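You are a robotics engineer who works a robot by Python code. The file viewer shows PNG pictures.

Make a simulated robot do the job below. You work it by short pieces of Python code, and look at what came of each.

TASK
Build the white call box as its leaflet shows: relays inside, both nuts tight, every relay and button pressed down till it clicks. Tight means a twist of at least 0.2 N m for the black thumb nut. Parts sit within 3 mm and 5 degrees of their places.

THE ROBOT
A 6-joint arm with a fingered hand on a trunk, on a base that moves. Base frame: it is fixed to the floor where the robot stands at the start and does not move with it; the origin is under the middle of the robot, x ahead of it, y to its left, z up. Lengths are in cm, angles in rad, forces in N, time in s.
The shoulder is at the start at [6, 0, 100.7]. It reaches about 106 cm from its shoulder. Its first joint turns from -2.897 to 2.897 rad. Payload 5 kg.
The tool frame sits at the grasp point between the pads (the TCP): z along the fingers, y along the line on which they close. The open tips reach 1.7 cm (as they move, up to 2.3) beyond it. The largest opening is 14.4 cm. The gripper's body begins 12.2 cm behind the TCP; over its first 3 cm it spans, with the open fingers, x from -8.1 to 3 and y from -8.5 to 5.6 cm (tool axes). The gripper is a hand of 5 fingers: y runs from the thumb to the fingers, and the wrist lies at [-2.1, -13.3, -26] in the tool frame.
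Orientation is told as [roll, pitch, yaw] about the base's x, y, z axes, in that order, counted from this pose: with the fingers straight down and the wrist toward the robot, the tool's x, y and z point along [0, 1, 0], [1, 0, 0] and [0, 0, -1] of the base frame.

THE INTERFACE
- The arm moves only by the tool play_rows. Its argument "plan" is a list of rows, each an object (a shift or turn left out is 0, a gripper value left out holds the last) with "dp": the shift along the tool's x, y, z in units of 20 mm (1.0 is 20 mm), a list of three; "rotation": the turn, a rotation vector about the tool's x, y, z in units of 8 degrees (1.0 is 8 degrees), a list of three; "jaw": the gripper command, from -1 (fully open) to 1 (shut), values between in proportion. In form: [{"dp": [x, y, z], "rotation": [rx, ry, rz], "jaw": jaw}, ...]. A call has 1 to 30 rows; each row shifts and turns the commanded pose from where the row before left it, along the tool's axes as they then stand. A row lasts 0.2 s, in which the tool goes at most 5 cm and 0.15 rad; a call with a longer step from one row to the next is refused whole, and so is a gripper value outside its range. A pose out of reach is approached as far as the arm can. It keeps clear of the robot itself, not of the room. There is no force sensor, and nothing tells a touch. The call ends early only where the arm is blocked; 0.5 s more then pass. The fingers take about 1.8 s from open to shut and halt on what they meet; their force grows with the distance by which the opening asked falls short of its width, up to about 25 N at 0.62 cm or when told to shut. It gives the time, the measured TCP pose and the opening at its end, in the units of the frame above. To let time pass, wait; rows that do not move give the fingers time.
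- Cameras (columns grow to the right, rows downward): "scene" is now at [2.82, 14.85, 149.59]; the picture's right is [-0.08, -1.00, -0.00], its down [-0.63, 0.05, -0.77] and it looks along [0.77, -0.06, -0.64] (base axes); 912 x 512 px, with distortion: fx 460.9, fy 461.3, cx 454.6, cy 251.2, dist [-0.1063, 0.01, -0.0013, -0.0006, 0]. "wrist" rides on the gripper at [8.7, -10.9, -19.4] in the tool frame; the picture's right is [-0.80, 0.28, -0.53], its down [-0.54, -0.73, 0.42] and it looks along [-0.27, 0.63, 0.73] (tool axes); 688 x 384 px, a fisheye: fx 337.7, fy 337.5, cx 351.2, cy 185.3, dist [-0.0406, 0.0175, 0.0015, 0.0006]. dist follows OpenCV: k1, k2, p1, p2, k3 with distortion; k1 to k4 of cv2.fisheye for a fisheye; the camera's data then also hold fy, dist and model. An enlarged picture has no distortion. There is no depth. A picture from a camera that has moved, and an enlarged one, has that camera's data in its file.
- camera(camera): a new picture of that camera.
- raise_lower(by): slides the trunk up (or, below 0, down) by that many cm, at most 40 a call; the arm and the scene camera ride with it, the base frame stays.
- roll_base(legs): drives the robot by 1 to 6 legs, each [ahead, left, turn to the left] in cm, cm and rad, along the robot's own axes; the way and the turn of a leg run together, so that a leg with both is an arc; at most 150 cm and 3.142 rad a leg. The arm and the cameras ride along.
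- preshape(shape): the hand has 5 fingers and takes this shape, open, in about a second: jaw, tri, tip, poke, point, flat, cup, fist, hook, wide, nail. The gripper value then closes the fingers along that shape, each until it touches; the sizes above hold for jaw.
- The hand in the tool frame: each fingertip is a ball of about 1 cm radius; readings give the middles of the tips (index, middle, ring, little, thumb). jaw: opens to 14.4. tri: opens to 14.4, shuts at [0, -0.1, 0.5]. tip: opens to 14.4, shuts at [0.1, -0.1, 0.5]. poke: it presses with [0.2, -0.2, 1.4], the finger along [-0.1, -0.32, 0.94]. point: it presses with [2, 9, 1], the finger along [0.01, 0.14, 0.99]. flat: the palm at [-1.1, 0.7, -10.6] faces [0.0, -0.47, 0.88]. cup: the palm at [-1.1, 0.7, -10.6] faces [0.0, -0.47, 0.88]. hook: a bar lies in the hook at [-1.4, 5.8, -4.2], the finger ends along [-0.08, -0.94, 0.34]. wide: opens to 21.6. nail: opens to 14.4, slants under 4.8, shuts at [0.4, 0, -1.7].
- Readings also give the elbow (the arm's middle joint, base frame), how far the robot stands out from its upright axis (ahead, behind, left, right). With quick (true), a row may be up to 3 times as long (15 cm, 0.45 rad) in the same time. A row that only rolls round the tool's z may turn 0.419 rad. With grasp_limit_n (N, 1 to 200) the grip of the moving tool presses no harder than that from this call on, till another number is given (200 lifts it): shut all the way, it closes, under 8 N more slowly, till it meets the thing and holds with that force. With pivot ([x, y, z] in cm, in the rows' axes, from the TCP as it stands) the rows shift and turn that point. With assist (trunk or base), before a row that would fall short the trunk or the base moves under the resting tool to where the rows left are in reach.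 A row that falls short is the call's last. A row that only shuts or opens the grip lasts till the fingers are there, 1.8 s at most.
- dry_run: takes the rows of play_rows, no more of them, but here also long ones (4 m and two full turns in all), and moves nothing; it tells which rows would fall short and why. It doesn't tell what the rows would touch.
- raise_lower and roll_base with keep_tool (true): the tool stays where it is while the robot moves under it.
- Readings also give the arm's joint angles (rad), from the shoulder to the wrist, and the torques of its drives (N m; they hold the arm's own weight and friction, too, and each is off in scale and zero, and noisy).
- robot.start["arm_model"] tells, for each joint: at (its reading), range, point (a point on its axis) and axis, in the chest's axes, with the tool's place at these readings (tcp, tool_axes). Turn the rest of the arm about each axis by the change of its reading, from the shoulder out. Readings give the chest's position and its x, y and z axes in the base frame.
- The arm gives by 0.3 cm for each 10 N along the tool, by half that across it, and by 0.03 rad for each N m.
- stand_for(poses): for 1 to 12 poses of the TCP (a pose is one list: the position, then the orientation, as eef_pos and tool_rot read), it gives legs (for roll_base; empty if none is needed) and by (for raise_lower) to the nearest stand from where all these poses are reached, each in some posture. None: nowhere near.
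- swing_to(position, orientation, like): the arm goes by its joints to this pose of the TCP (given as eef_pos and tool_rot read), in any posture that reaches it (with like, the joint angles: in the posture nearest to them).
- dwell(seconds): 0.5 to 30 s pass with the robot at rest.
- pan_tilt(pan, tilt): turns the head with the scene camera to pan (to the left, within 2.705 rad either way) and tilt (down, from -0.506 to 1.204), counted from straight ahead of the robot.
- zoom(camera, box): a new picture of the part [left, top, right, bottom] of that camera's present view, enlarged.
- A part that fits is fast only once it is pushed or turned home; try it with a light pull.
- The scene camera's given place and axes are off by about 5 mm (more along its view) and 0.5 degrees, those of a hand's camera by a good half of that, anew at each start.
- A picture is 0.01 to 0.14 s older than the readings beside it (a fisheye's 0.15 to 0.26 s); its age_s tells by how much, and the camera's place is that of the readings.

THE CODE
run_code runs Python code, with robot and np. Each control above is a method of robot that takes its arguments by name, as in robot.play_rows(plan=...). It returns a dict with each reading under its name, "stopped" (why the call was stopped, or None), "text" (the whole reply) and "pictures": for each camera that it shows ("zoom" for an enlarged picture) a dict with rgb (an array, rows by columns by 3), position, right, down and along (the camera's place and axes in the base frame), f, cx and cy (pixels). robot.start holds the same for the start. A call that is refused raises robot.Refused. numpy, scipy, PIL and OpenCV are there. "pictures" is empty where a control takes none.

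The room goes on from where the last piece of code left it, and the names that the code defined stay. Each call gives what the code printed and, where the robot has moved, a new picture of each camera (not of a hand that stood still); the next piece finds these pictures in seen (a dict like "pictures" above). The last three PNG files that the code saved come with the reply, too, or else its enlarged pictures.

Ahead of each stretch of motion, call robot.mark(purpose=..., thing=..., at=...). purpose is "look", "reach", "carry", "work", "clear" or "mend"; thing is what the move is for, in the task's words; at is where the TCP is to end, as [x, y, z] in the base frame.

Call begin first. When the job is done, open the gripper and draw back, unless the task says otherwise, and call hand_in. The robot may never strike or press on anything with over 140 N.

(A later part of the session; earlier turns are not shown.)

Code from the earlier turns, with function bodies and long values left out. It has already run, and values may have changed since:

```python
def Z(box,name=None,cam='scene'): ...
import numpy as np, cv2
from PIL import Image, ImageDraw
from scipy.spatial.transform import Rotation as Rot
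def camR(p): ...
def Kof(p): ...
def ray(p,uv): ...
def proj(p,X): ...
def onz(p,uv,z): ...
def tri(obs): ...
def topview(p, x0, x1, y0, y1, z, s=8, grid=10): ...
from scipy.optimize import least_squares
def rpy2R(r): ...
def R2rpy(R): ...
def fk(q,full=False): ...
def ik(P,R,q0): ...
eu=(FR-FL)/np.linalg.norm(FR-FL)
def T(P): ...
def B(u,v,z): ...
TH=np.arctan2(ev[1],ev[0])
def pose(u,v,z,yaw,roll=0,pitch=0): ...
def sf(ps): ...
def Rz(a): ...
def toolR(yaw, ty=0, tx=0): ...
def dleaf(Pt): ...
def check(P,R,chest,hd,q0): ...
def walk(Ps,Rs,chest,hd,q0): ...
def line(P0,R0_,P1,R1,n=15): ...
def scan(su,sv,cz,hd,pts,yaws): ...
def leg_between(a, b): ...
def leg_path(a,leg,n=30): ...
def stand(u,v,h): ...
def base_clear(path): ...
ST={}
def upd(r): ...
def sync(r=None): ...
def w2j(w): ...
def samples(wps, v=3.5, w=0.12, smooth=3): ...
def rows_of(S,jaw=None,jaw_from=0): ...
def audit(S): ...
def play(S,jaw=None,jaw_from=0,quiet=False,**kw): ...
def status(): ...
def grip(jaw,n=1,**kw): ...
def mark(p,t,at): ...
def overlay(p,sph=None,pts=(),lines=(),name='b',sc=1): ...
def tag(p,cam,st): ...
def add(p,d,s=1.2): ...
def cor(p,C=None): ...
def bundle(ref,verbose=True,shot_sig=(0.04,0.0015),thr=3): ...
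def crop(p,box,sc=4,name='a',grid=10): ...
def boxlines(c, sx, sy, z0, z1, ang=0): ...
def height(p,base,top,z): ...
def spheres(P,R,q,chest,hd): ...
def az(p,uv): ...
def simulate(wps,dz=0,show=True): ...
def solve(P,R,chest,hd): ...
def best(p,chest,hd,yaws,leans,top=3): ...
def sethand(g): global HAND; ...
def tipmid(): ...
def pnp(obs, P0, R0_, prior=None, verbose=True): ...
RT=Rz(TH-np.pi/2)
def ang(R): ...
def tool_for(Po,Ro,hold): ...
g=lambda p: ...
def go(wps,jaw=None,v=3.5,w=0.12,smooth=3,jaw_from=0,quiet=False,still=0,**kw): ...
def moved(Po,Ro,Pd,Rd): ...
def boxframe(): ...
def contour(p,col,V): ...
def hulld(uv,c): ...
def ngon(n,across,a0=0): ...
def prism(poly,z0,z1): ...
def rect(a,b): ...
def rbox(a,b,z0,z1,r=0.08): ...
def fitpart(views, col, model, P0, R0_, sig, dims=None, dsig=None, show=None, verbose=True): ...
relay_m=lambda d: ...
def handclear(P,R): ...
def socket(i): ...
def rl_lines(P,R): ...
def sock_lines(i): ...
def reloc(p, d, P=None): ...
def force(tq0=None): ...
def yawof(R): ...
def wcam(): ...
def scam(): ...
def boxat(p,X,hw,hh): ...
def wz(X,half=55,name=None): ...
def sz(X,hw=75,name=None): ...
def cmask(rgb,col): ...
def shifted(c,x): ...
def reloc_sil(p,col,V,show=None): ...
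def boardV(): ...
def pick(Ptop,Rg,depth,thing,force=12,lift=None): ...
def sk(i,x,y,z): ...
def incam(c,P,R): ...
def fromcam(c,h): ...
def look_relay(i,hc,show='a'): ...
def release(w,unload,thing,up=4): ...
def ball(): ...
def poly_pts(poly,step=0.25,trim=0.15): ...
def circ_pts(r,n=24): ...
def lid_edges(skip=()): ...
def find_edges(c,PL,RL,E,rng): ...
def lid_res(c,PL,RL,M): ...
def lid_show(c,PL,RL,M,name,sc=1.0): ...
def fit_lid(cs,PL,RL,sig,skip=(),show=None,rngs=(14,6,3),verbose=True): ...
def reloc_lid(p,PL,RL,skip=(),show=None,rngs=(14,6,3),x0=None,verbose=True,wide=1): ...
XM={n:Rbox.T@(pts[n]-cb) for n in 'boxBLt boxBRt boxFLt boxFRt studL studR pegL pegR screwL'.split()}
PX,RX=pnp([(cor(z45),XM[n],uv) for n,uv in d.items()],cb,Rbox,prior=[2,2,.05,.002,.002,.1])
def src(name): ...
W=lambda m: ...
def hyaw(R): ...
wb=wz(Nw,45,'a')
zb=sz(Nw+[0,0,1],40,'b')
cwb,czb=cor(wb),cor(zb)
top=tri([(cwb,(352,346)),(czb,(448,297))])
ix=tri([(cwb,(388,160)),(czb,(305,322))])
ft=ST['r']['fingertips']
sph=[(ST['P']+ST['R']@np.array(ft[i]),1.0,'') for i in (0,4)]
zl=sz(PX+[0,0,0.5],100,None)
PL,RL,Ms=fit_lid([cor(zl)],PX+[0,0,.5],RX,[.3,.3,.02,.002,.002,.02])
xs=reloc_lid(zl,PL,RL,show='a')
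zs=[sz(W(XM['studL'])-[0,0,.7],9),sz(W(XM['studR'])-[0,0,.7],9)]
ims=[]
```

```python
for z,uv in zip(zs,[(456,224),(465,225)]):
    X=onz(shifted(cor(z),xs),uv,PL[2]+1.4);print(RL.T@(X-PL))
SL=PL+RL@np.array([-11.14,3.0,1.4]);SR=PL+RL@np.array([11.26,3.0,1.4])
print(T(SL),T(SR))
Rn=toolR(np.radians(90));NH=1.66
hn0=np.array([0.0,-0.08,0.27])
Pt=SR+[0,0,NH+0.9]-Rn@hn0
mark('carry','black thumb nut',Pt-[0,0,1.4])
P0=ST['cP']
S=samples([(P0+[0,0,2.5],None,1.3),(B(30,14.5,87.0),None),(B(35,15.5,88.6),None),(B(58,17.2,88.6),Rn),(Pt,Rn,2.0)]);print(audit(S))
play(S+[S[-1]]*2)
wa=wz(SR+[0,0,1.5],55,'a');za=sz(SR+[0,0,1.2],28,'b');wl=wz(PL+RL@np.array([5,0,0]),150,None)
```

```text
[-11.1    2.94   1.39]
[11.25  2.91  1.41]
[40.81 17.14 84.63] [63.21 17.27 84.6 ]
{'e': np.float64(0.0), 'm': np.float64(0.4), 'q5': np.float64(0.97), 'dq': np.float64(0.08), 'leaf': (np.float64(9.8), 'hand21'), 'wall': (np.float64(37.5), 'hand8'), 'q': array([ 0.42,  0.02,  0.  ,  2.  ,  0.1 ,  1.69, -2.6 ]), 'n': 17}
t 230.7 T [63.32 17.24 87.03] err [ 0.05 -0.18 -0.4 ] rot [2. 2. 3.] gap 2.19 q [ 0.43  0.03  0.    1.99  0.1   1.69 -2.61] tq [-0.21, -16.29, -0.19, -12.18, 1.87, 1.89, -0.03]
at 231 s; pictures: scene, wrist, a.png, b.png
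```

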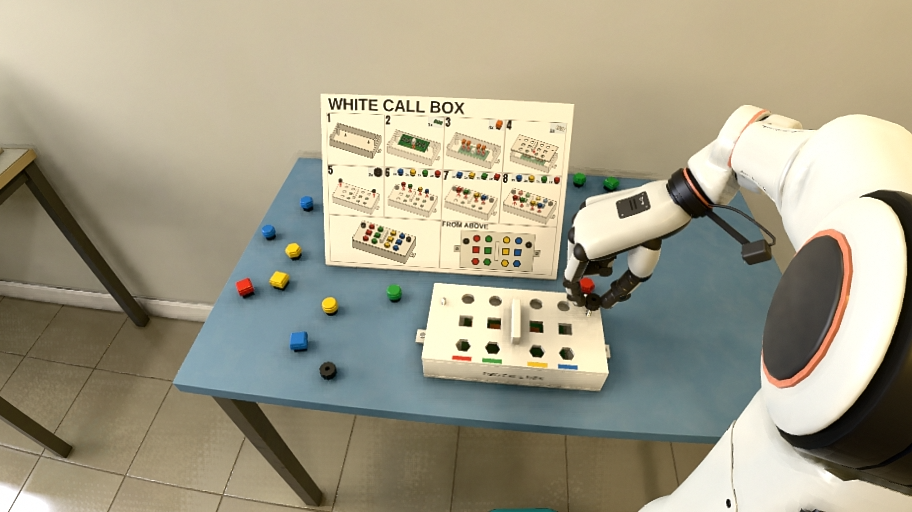

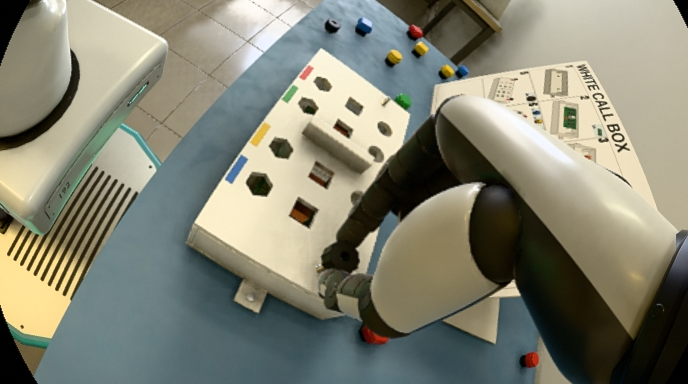

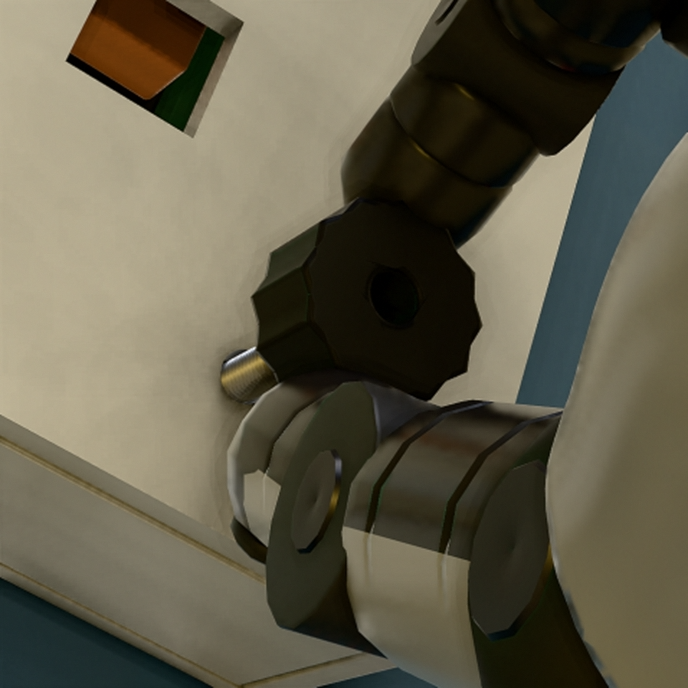

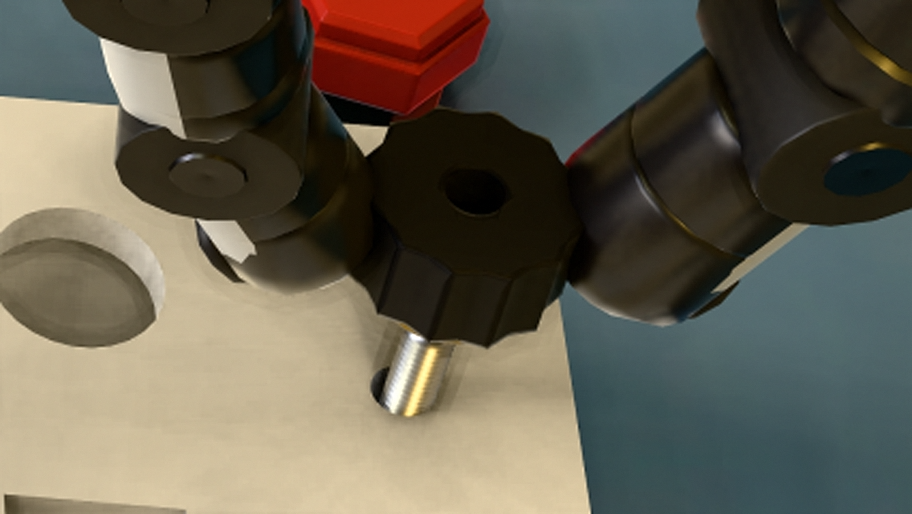

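```python
def gam(im,g=0.45): return (255*(im/255.)**g).astype(np.uint8)
Nc=ST['P']+ST['R']@hn0
wc=wz(Nc-[0,0,.9],32,None);zc=sz(Nc-[0,0,1.2],20,None)
zl=sz(PL,100,None)
xs=reloc_lid(zl,PL,RL);xw=reloc_lid(wl,PL,RL,show='c')
Image.fromarray(gam(wc['rgb'])).save('a.png');Image.fromarray(gam(zc['rgb'])).save('b.png')
```

```text
reloc_lid scene [-0.02 -0.02  0.01] [-0.3  0.1 -0.1] inl 349 / 405 med 0.15
reloc_lid wrist [-0.04  0.04  0.05] [ 0.1  0.1 -0.2] inl 357 / 369 med 0.17
at 231 s; pictures: c.png, a.png, b.png
```

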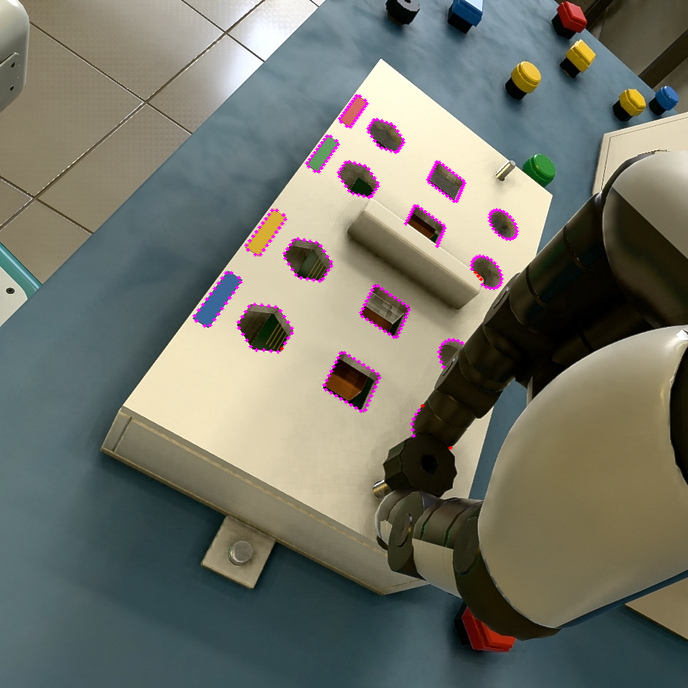

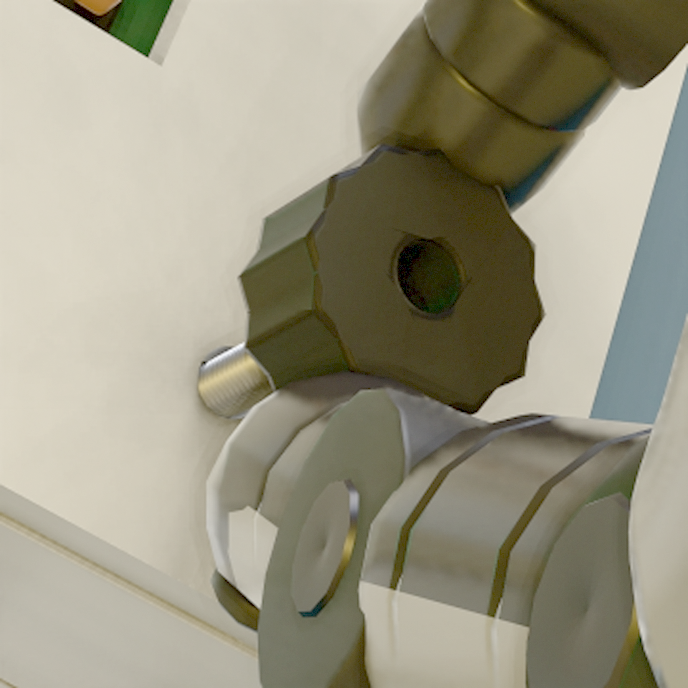

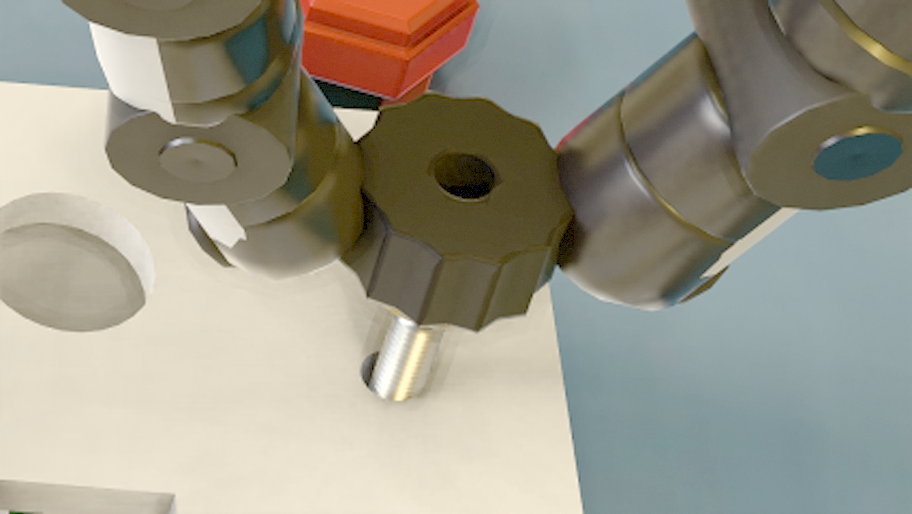

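```python
def nutmodel(r,h):
    a=np.arange(12)*np.pi/6;top=np.c_[r*np.cos(a),r*np.sin(a),0*a];return top,top-[0,0,h]
def fit_nut(obs,P0,dims=(1.26,1.3),dsig=(.03,.1),sig=(.5,.5,.5,.15,.15,1),R0_=None):
    # obs: list of (cam, centre uv or None, top ridge uvs, bottom ridge uvs)
    bestr=None;R0_=RT if R0_ is None else R0_
    if len([o for o in obs if o[1] is not None])>1: P0=tri([(o[0],o[1]) for o in obs if o[1] is not None]+[])[0]*0.5+P0*0.5
    for a0 in np.radians([0,10,20]):
        def res(x):
            R=Rot.from_rotvec([x[3],x[4],0]).as_matrix()@R0_@Rz(a0+x[5]);P=P0+x[:3];top,bot=nutmodel(dims[0]+x[6],dims[1]+x[7]);r=[]
            for c,ce,tp,bt in obs:
                if ce is not None: r.append((proj(c,P)-ce)*1.5)
                for pts,Mo in ((tp,top),(bt,bot)):
                    if len(pts)==0: continue
                    uv=proj(c,P+Mo@R.T);d=uv[None]-np.array(pts,float)[:,None];j=(d**2).sum(2).argmin(1);r.append(d[np.arange(len(pts)),j].ravel())
            return np.r_[np.concatenate(r)/1.5,x/np.r_[sig,dsig]]
        x0=np.zeros(8)
        if obs[0][1] is not None:
            s0=least_squares(lambda p:np.r_[np.concatenate([proj(o[0],P0+p)-o[1] for o in obs if o[1] is not None]),p/.5],np.zeros(3));x0[:3]=s0.x
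        s=least_squares(res,x0,loss='soft_l1',f_scale=2,x_scale=.05)
        if bestr is None or s.cost<bestr[0].cost: bestr=(s,a0)
    s,a0=bestr;x=s.x;R=Rot.from_rotvec([x[3],x[4],0]).as_matrix()@R0_@Rz(a0+x[5]);sd=np.sqrt(np.diag(np.linalg.inv(s.jac.T@s.jac)))
    print('nut top',T(P0+x[:3]),'axis',RT.T@R[:,2],'ang',ang(R),'dims',np.array(dims)+x[6:],'rms',round(float(np.sqrt(np.mean(s.fun**2))*1.5),2),'sd',sd[:3],np.degrees(sd[3:5]))
    return P0+x[:3],R
cw_=shifted(cor(wc),xw);cz_=shifted(cor(zc),xs)
ow=(cw_,(431,277),[(334,177),(383,147),(442,151),(497,187),(534,247),(544,316),(524,377),(473,412),(353,372),(316,307),(311,235)],[(267,218),(240,277),(245,346)])
oz=(cz_,(465,175),[(380,111),(427,94),(485,100),(538,124),(573,210),(548,244),(500,262),(443,258),(390,231),(360,189),(357,144)],[(367,295),(418,324),(478,331),(527,315)])
Pn,Rnut=fit_nut([ow,oz],Nc)
print('bottom',T(Pn-NH*Rnut[:,2]),'stud',T(SR),'in tool',ST['R'].T@(Pn-ST['P']))
L=[[SR+[0.3*np.cos(a),0.3*np.sin(a),dz] for a in np.linspace(0,2*np.pi,25)] for dz in (-0.2,-1.4)]
tp,bt=nutmodel(1.26,1.3);L+=[list(Pn+np.r_[tp,tp[:1]]@Rnut.T),list(Pn+np.r_[bt,bt[:1]]@Rnut.T)]
for c,n in((cw_,'a'),(cz_,'b')):
    c=dict(c);c['rgb']=gam(c['rgb']);overlay(c,pts=[SR,Pn-NH*Rnut[:,2]],lines=L,name=n)
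```

```text
nut top [63.17 17.26 87.03] axis [-0.02  0.01  1.  ] ang [-0.58 -0.87 12.61] dims [1.23 1.27] rms 2.55 sd [0.   0.   0.01] [0.35 0.36]
bottom [63.2  17.24 85.37] stud [63.21 17.27 84.6 ] in tool [-0.01  0.15 -0.  ]
at 231 s; pictures: a.png, b.png
```

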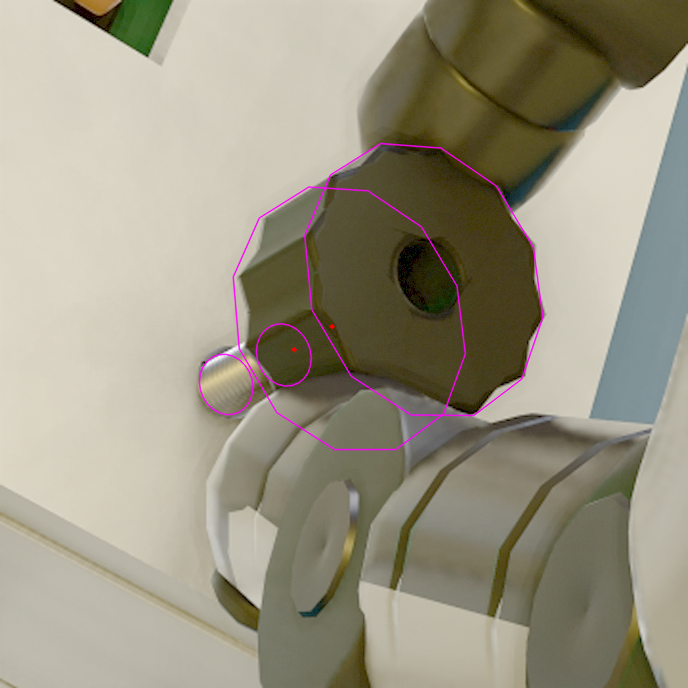

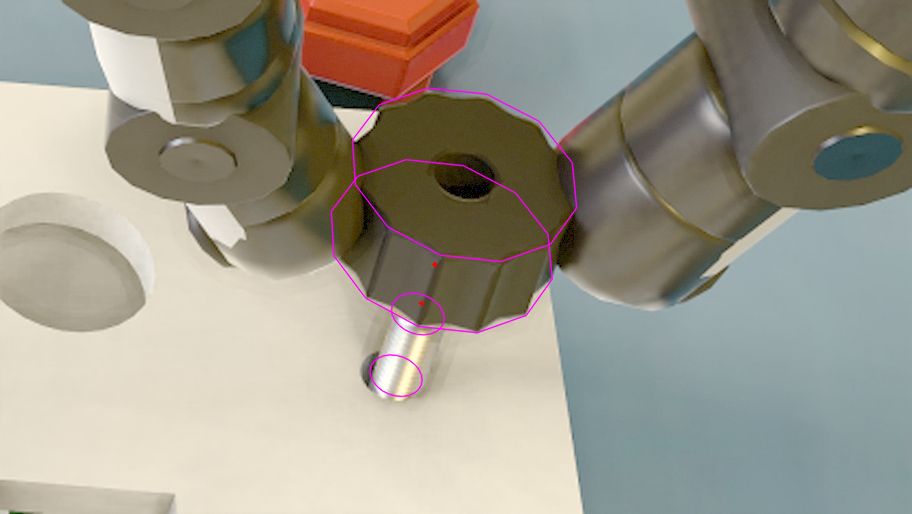

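```python
def intool(X,cfix,p):
    c0=cor(p);Xc=camR(cfix).T@(X-cfix['position']);return ST['R'].T@(c0['position']+camR(c0)@Xc-ST['P'])
hn=intool(Pn,cw_,wc);print(hn)
tq0=np.array(ST['r']['joint torques'])
Pc,Rc=moved(Pn-NH*Rnut[:,2],np.eye(3),B(63.21,17.24,85.37),Rot.from_rotvec(0.7*np.cross(Rnut[:,2],[0,0,1])).as_matrix())
go([(Pc+[0,0,-0.5],Rc,0.4),(Pc+[0,0,-1.3],Rc,0.3)],still=2)
print(np.array(ST['r']['joint torques'])-tq0)
def nutpics(Sx):
    global wc,zc,xs,xw,cw_,cz_
    Nc=ST['P']+ST['R']@hn
    wc=wz(Nc-[0,0,.9],32,None);zc=sz(Nc-[0,0,1.0],20,None)
    zl=sz(PL,100,None);wl=wz(PL+0.4*(Sx-PL)*[1,1,0],150,None)
    xs=reloc_lid(zl,PL,RL);xw=reloc_lid(wl,PL,RL)
    if xs is None: xs=np.zeros(6)
    if xw is None: xw=np.zeros(6)
    cw_=shifted(cor(wc),xw);cz_=shifted(cor(zc),xs)
    for c,n in((cw_,'a'),(cz_,'b')):
        c=dict(c);c['rgb']=gam(c['rgb']);overlay(c,pts=[Sx+[0,0,h] for h in (-1.4,0,0.5,1.0,1.5)],name=n)
nutpics(SR)
```

```text
[-0.    0.15 -0.08]
t 232.4 T [63.41 17.3  85.82] err [ 0.13 -0.21 -0.31] rot [ 2. -0.  7.] gap 2.19 q [ 0.44  0.04  0.    2.02  0.13  1.66 -2.63] tq [0.13, -16.33, -0.21, -12.03, 1.96, 2.01, -0.05]
[ 0.34 -0.04 -0.02  0.15  0.09  0.12 -0.02]
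reloc_lid scene [-0.02 -0.01  0.  ] [-0.4  0.2 -0.1] inl 347 / 403 med 0.16
reloc_lid wrist [ 0.01 -0.06  0.  ] [ 0.1 -1.5 -0.3] inl 346 / 361 med 0.16
at 232 s; pictures: scene, wrist, a.png, b.png
```

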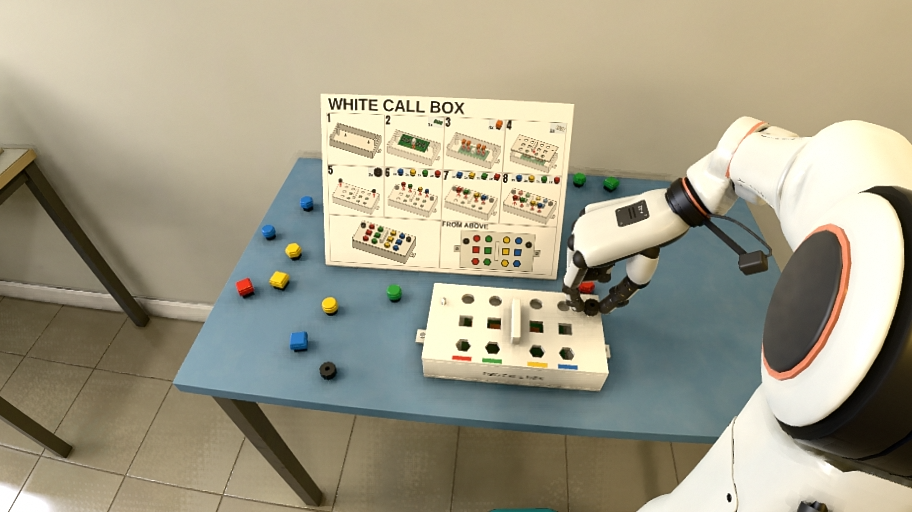

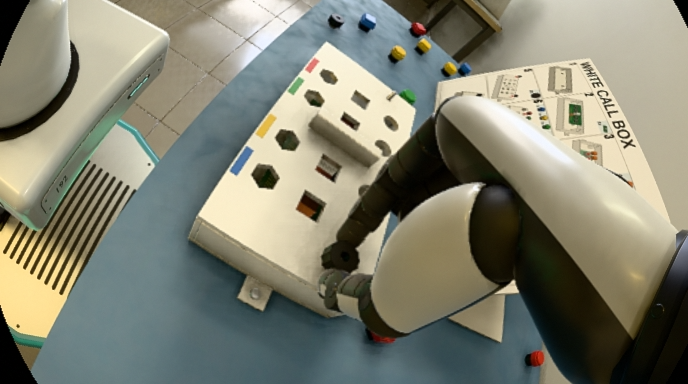

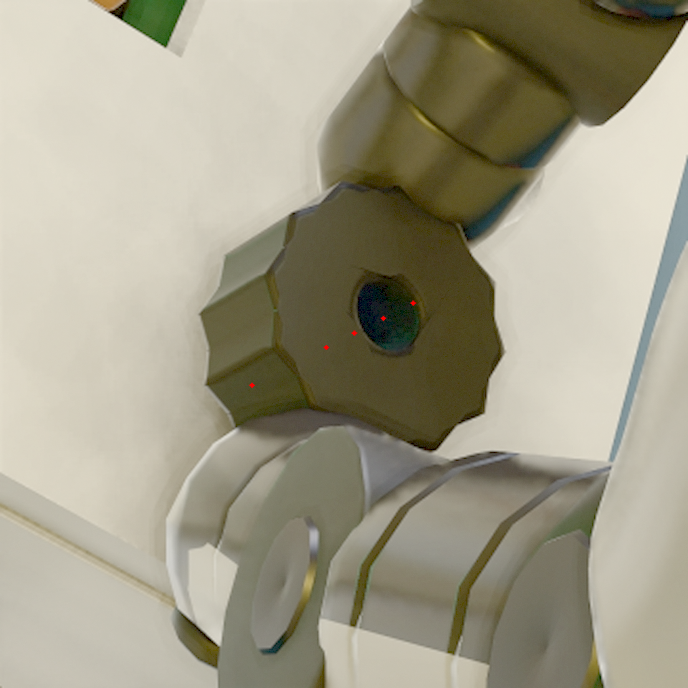

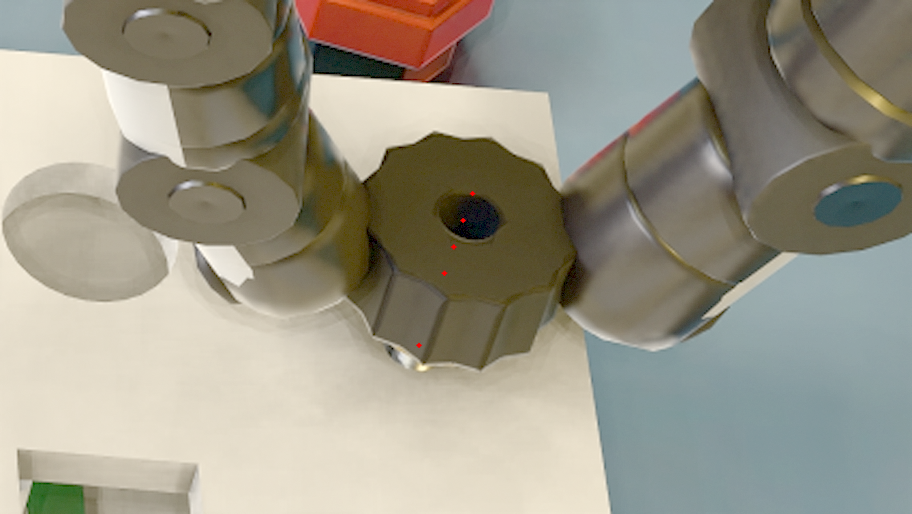

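```python
go([(ST['cP']+[0,0,-0.6],None,0.3)],still=2)
print(np.array(ST['r']['joint torques'])-tq0)
nutpics(SR)
```

```text
t 233.7 T [63.34 17.22 85.52] err [ 0.03 -0.17 -0.01] rot [ 2. -0.  5.] gap 2.2 q [ 0.44  0.04  0.    2.02  0.14  1.64 -2.63] tq [-0.1, -15.33, -0.21, -11.26, 2.01, 1.69, -0.12]
[ 0.11  0.96 -0.02  0.92  0.14 -0.2  -0.09]
reloc_lid scene [-0.02 -0.01 -0.  ] [-0.3  0.2 -0.1] inl 347 / 403 med 0.16
reloc_lid wrist [-0.04 -0.12  0.06] [-0.3 -3.9 -2.8] inl 350 / 361 med 0.16
at 234 s; pictures: scene, wrist, a.png, b.png
```

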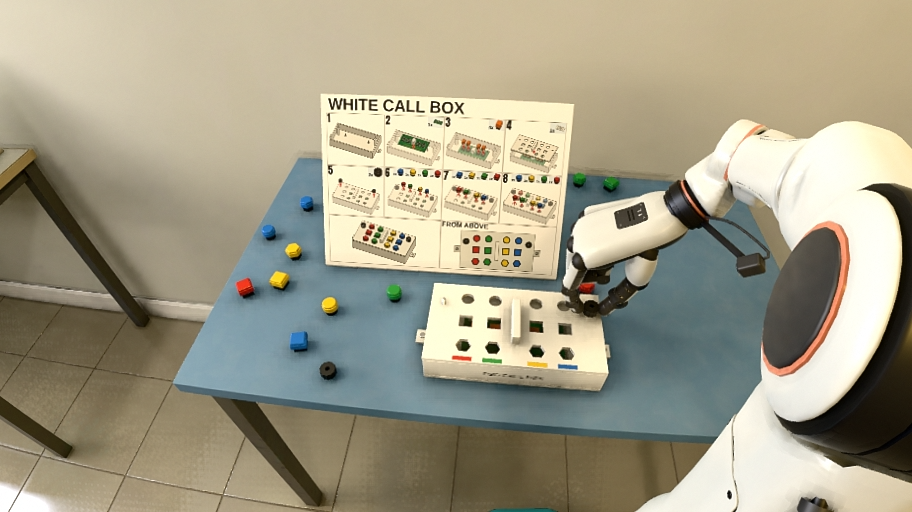

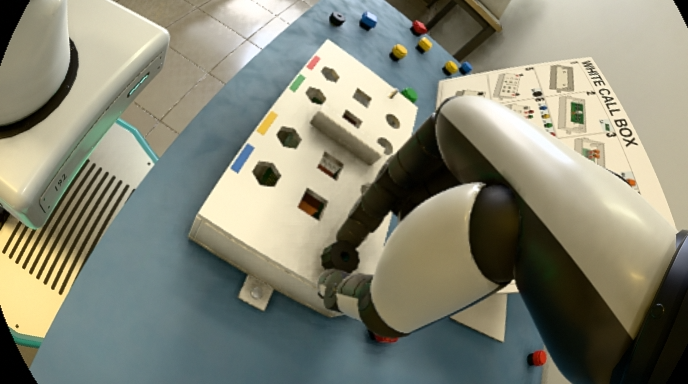

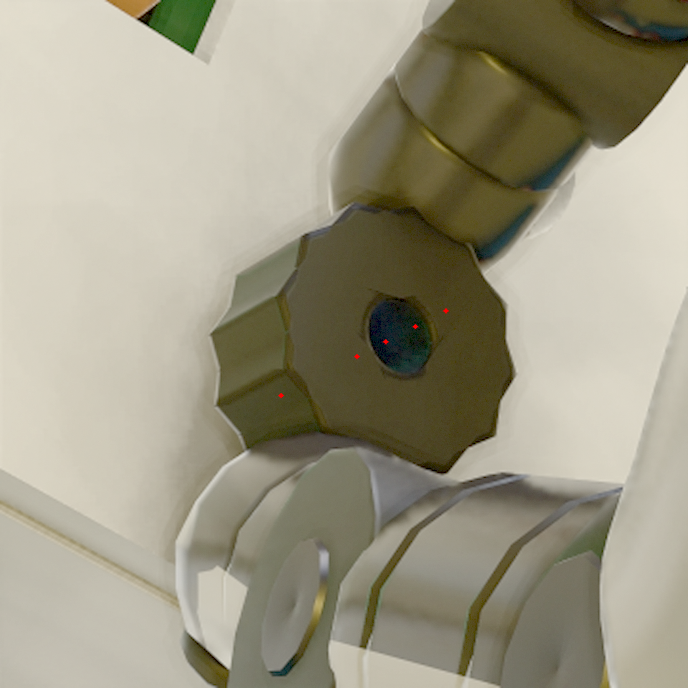

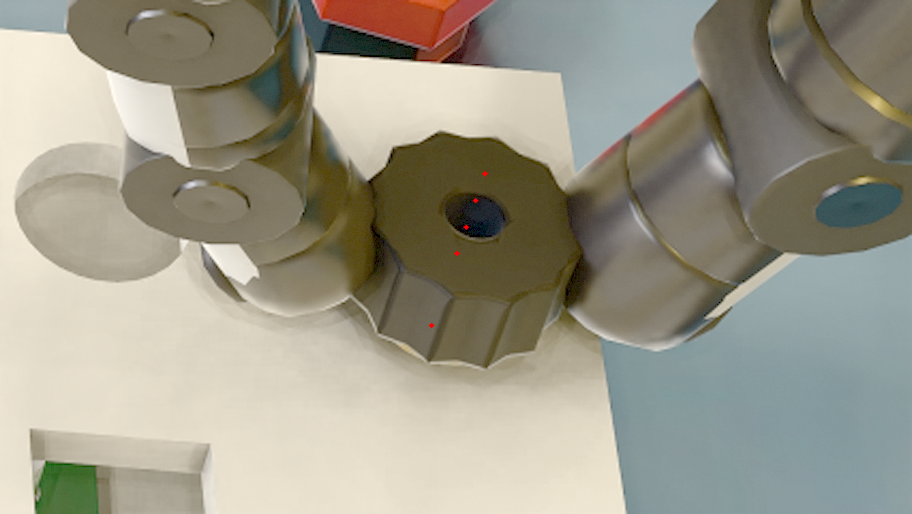

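```python
def twist_rows(deg,rate):
    A=np.radians(abs(deg));n=int(np.ceil(A/rate))+1
    w=np.ones(n);w[0]=w[-1]=0.5;w*=A/w.sum()*np.sign(deg)
    return [dict(rotation=[0,0,float(a/np.radians(8))]) for a in w]
def twist(deg,rate,piv,pre=(),post=(),dry=False,**kw):
    # deg>0: clockwise seen from above (about the tool's z, which points down)
    rows=list(pre)+twist_rows(deg,rate)+list(post)
    if dry: return robot.dry_run(plan=rows,pivot=[float(x) for x in piv])
    r=robot.play_rows(plan=rows,pivot=[float(x) for x in piv],**kw);upd(r)
    P,R=ST['cP'],ST['cR'];piv=np.array(piv,float)
    for row in rows:
        c=P+R@piv+R@(2*np.array(row.get('dp',[0,0,0.])));R=R@Rot.from_rotvec(np.radians(8)*np.array(row.get('rotation',[0,0,0.]))).as_matrix();P=c-R@piv
    ST['cP'],ST['cR']=P,R
    if r['stopped']: print('STOPPED',r['stopped'],r['text']);sync()
    status();print('yaw',round(hyaw(ST['R']),1));return r
print(RT.T@ST['cR'][:,2],RT.T@ST['R'][:,2],ST['r']['fingertips'],ST['r']["joints allow a turn about the tool's z of"])
r=twist(270,0.2,[0,0.12,0],dry=True);print(r['text'])
```

```text
[-0.01  0.01 -1.  ] [-0.01  0.01 -1.  ] [[0.12, 1.86, 0.53], [-1.22, -0.26, -8.32], [-3.58, -0.66, -9.29], [-5.16, -0.75, -10.11], [-0.03, -2.08, 0.37]] [1.396, -0.349]
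every row is in reach
fingertips at the last pose, as now bent (base frame): [[73.7, -51.3, 84.8], [75.2, -49.4, 93.6], [74.7, -47.1, 94.7], [74.1, -45.6, 95.5], [77.3, -49.7, 84.9]]
at 234 s; pictures: scene, wrist
```

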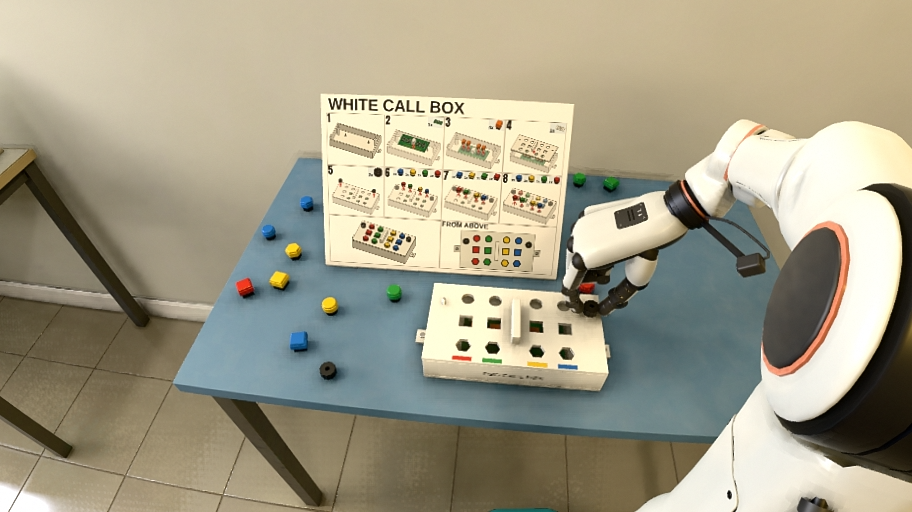

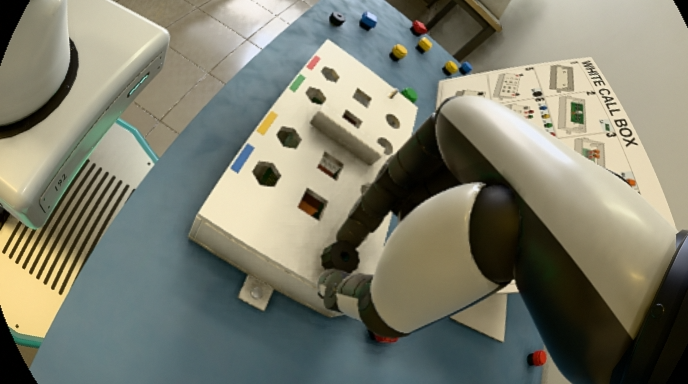

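```python
mark('work','black thumb nut',ST['P'])
try:
    r=twist(270,0.2,[0,0.12,0],pre=[dict(dp=[0,0,0.04])],post=[dict(dp=[0,0,0])])
    print(ST['r']['fingertips'])
    nutpics(SR)
except robot.Refused as e: print(e)
```

```text
t 239.7 T [63.04 17.37 85.36] err [-0.    0.   -0.09] rot [-0.  2. -1.] gap 2.11 q [ 0.08  0.27  0.    1.73 -0.77  2.23  2.36] tq [-0.45, -19.21, -0.29, -11.23, 0.52, 0.44, -0.25]
yaw 179.9
[[0.08, 2.08, 0.66], [-1.22, -0.26, -8.32], [-3.58, -0.66, -9.29], [-5.16, -0.75, -10.11], [0.08, -1.79, 0.37]]
reloc_lid scene [-0.02 -0.02  0.01] [-0.4  0.2 -0.2] inl 339 / 403 med 0.18
reloc_lid wrist [0.09 0.25 0.09] [  8.7 -10.8 -24. ] inl 119 / 142 med 0.18
at 240 s; pictures: scene, wrist, a.png, b.png
```

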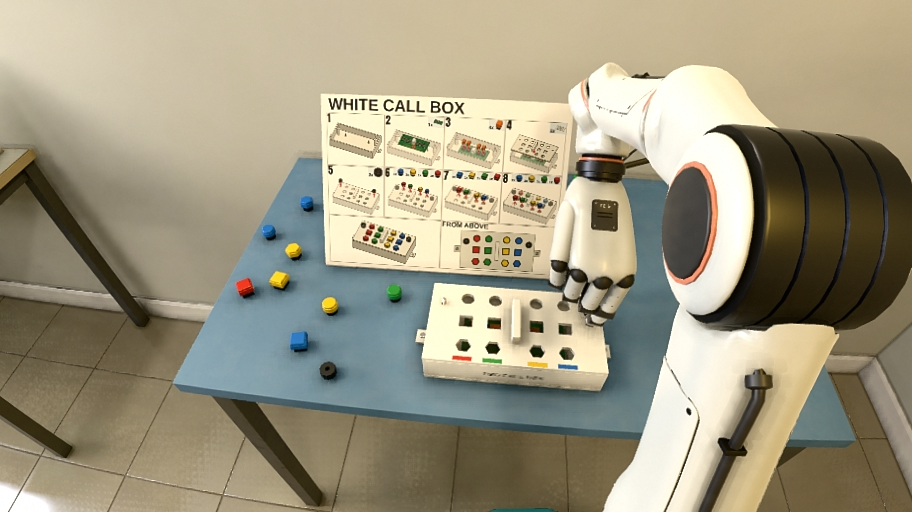

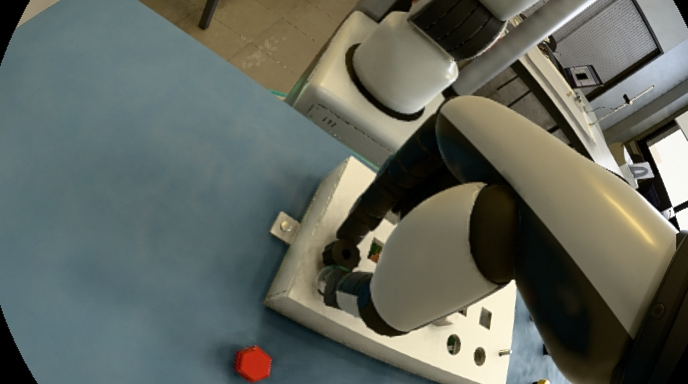

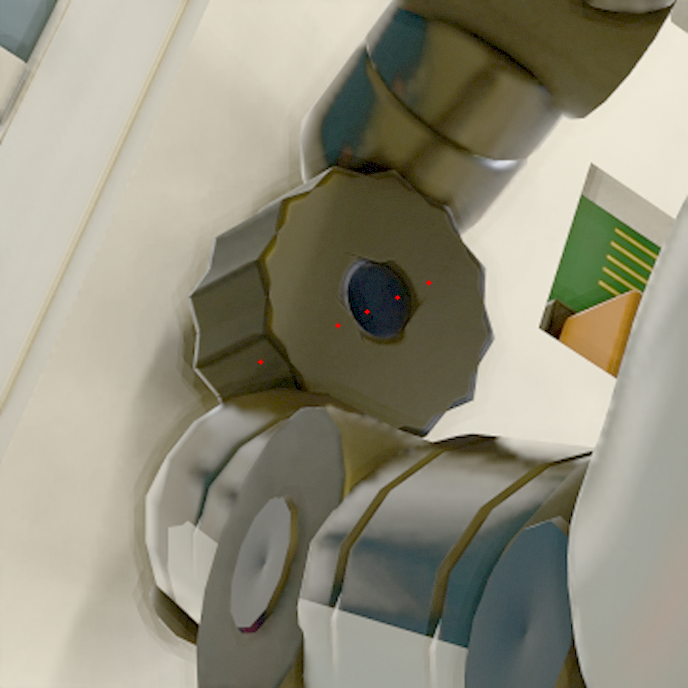

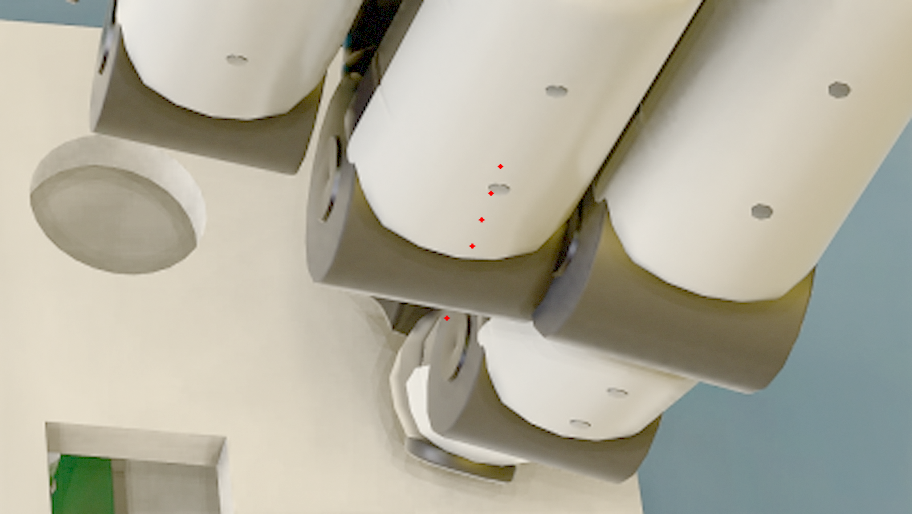

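```python
grip(w2j(3.8))
r=twist(-270,0.35,[0,0.12,0],post=[dict(dp=[0,0,0])]*2)
nutpics(SR)
```

```text
grip gap 3.79 tips [-0.02, 2.96, 0.53] [-0.04, -2.98, 0.52] None
t 245.7 T [63.16 17.38 85.23] err [ 0.11  0.05 -0.22] rot [ 4. -9.  9.] gap 4.0 q [ 0.44  0.04  0.    2.03  0.14  1.64 -2.64] tq [0.31, -15.55, -0.22, -12.1, 1.85, 2.09, -0.04]
yaw 90.5
reloc_lid scene [-0.04 -0.08  0.07] [-0.  -0.4 -0.9] inl 329 / 397 med 0.19
reloc_lid wrist [ 0.   -0.07  0.1 ] [-6.   0.7 -4.3] inl 344 / 358 med 0.16
at 246 s; pictures: scene, wrist, a.png, b.png
```

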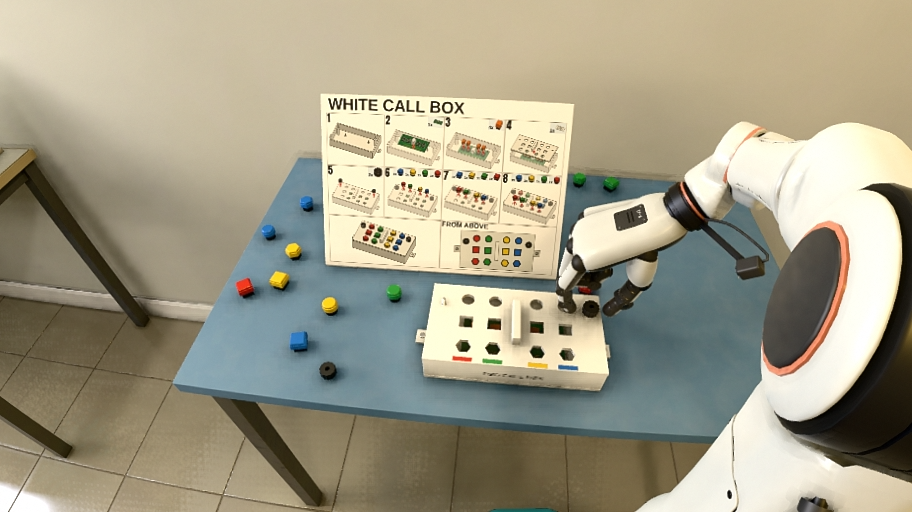

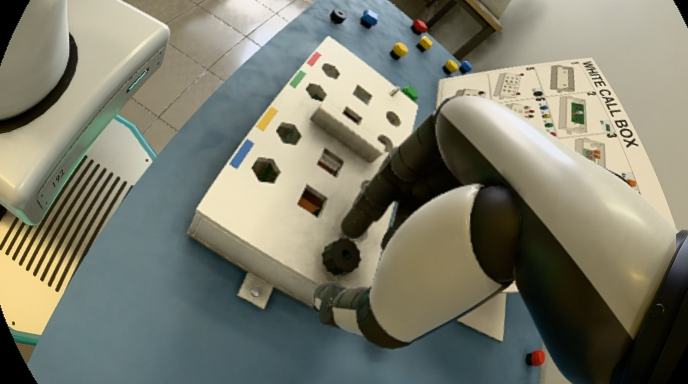

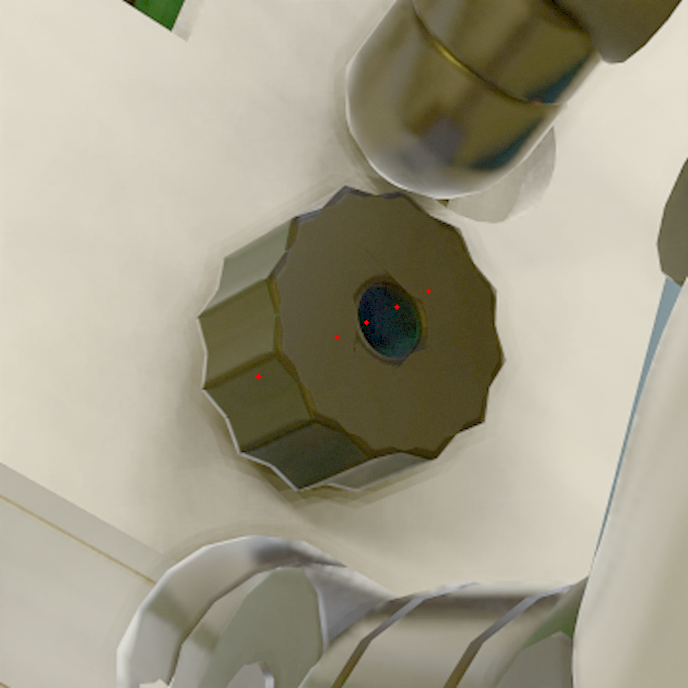

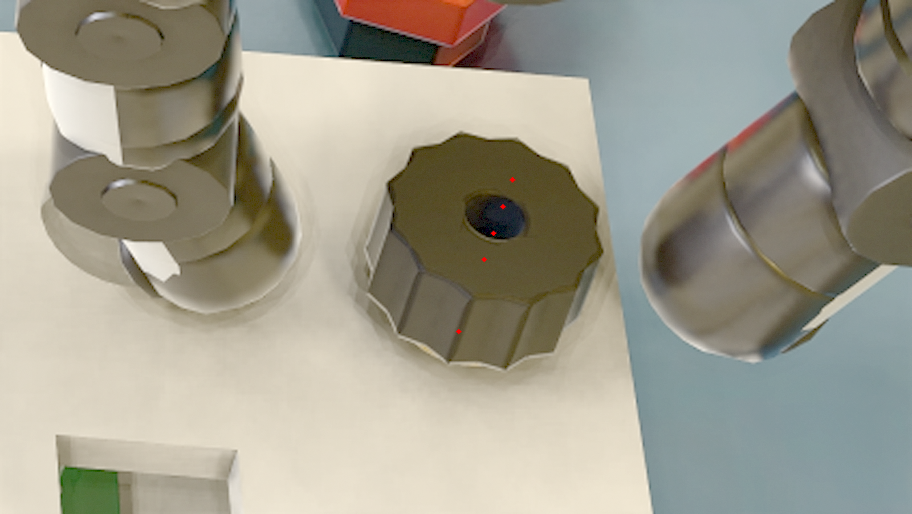

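```python
XS0=np.array([-0.02,-0.015,0.005,-0.0003,0.00017,-0.0001])
zl=sz(PL,100,None)
PL2,RL2,_=fit_lid([shifted(cor(zl),XS0)],PL,RL,[.3,.3,.3,.01,.01,.02]);print(RL.T@(PL2-PL))
def star(r=1.25,d=0.09):
    a=np.arange(72)*np.pi/36;f=(np.arange(72)%6)/6.
    rr=r*np.cos(np.pi/12)/np.cos((f-.5)*np.pi/6)-d*4*f*(1-f)*0.6
    return np.c_[rr*np.cos(a),rr*np.sin(a),0*a]
def nut_mask(c,P,ph,r,h,ss=2):
    H,Wd=c['rgb'].shape[:2];m=np.zeros((H*ss,Wd*ss),np.uint8);S_=star(r)@Rz(TH+ph).T
    t=(proj(c,P+S_)+.5)*ss-.5;b=(proj(c,P+S_-[0,0,h])+.5)*ss-.5
    f=lambda q:np.round(q*16).astype(np.int32)
    cv2.fillPoly(m,[f(t)],255,cv2.LINE_8,4);cv2.fillPoly(m,[f(b)],255,cv2.LINE_8,4)
    for i in range(72): cv2.fillConvexPoly(m,f(np.array([t[i],t[i-1],b[i-1],b[i]])),255,cv2.LINE_8,4)
    return cv2.resize(m,(Wd,H),interpolation=cv2.INTER_AREA)/255.
from scipy.optimize import minimize
def nut_height(Sx,h0,show=None,free=False):
    z=sz(Sx+[0,0,0],14,None);c=shifted(cor(z),XS0);c['rgb']=z['rgb']
    g=z['rgb'].astype(float).mean(2);dark=1/(1+np.exp((g-85)/6))
    def cost(x,ret=False):
        P=Sx+[0,0,x[0]]+x[2]*eu;m=nut_mask(c,P,x[1],1.235,1.27,1)
        return ((m-dark)**2*wgt).sum()
    m0=nut_mask(c,Sx+[0,0,h0],0,1.235,1.27,1);ys,xs_=np.nonzero(m0>.5);cx=xs_.mean()
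    wgt=cv2.dilate((m0>.5).astype(np.uint8),np.ones((41,41)))*(abs(np.arange(m0.shape[1])-cx)<(0.5 if free else 0.36)*np.ptp(xs_)+ (25 if free else 0))[None]
    b=min([(cost([h,p,0]),h,p) for h in h0+np.arange(-.3,.31,.1) for p in np.radians(np.arange(0,30,5))])
    s=minimize(cost,[b[1],b[2],0],method='Nelder-Mead',options=dict(initial_simplex=np.array([b[1],b[2],0])+np.r_[[[0,0,0]],np.diag([.05,.06,.03])],xatol=.002,fatol=1))
    print('nut top over stud tip %.3f phase %.1f du %.3f cost %.0f'%(s.x[0],np.degrees(s.x[1])%30,s.x[2],s.fun))
    if show:
        m=nut_mask(c,Sx+[0,0,s.x[0]]+s.x[2]*eu,s.x[1],1.235,1.27,1);im=gam(z['rgb']);cs,_=cv2.findContours((m>.5).astype(np.uint8),0,1);cv2.drawContours(im,cs,-1,(255,0,255),1);Image.fromarray(im).save(show+'.png')
    return s.x
SR=B(63.21,17.23,84.6);SL=B(40.83,17.1,84.62)
x=nut_height(SR,0.7,'a',True)
```

```text
lid [52.03 14.09 83.2 ] [0.   0.09 0.29] [(330, 397, 0.18)]
[ 0.06 -0.11 -0.01]
nut top over stud tip 0.694 phase 12.8 du 0.052 cost 3890
at 246 s; pictures: a.png
```

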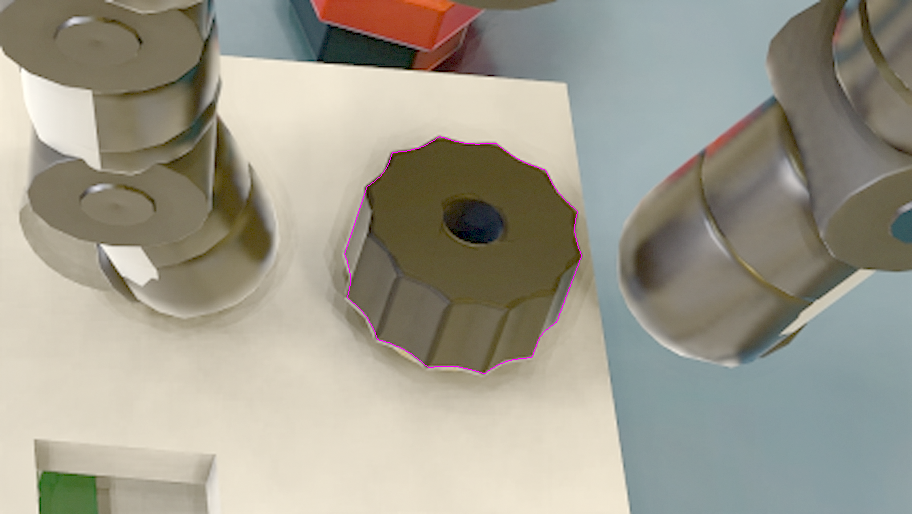

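```python
def nut_in_tool(h,Sx,show=None):
    # nut's hole centre from the wrist camera alone (dark blob of the top face is not used; the silhouette is)
    w=wz(Sx+[0,0,h-.6],32,None);c=cor(w);g=w['rgb'].astype(float).mean(2);dark=1/(1+np.exp((g-80)/6))
    P0=Sx+[0,0,h];m0=nut_mask(c,P0,0,1.235,1.27,1);wgt=cv2.dilate((m0>.5).astype(np.uint8),np.ones((61,61))).astype(float)
    cost=lambda x:((nut_mask(c,P0+[x[0],x[1],0],x[2],1.235,1.27,1)-dark)**2*wgt).sum()
    b=min([(cost([0,0,p]),p) for p in np.radians(np.arange(0,30,5))])
    s=minimize(cost,[0,0,b[1]],method='Nelder-Mead',options=dict(initial_simplex=np.array([0,0,b[1]])+np.r_[[[0,0,0]],np.diag([.08,.08,.06])],xatol=.003,fatol=2))
    P=P0+[s.x[0],s.x[1],0]
    if show:
        m=nut_mask(c,P,s.x[2],1.235,1.27,1);im=gam(w['rgb']);cs,_=cv2.findContours((m>.5).astype(np.uint8),0,1);cv2.drawContours(im,cs,-1,(255,0,255),1);Image.fromarray(im).save(show+'.png')
    o=ST['R'].T@(P-ST['P']);print('nut in tool',o);return o
o=nut_in_tool(x[0],SR,'b')
PIV=[0,0.1,0]
def stroke(o,zg,deg,back,force=14,rate=0.25,zr=None):
    dz=ST['cP'][2]-zg
    r=twist(0.0001,0.2,PIV,dry=True) if False else None
    pre=[dict(dp=[float((o[0]-0.03)/2),float((o[1]-PIV[1])/2),float(dz/2)],jaw=1.0),dict(jaw=1.0)]
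    r=twist(deg,rate,PIV,pre=pre,grasp_limit_n=force);print('   tips',r['fingertips'][0],r['fingertips'][4])
    if back:
        pre=[dict(jaw=w2j(3.7)),dict(dp=[0,0,float((ST['cP'][2]-zr)/2)])]
        r=twist(-back,0.35,PIV,pre=pre,post=[dict(dp=[0,0,0])]*2)
print(ST['cP'])
print(twist(297,0.25,PIV,dry=True)['text'])
```

```text
nut in tool [ 0.04 -0.01 -0.06]
[ 75.19 -50.59  85.45]
every row is in reach
fingertips at the last pose, as now bent (base frame): [[72.4, -50.3, 84.6], [76.0, -49.5, 91.9], [76.7, -47.3, 93.1], [77.0, -45.8, 94.1], [78.4, -50.8, 84.8]]
at 246 s; pictures: scene, wrist, b.png
```

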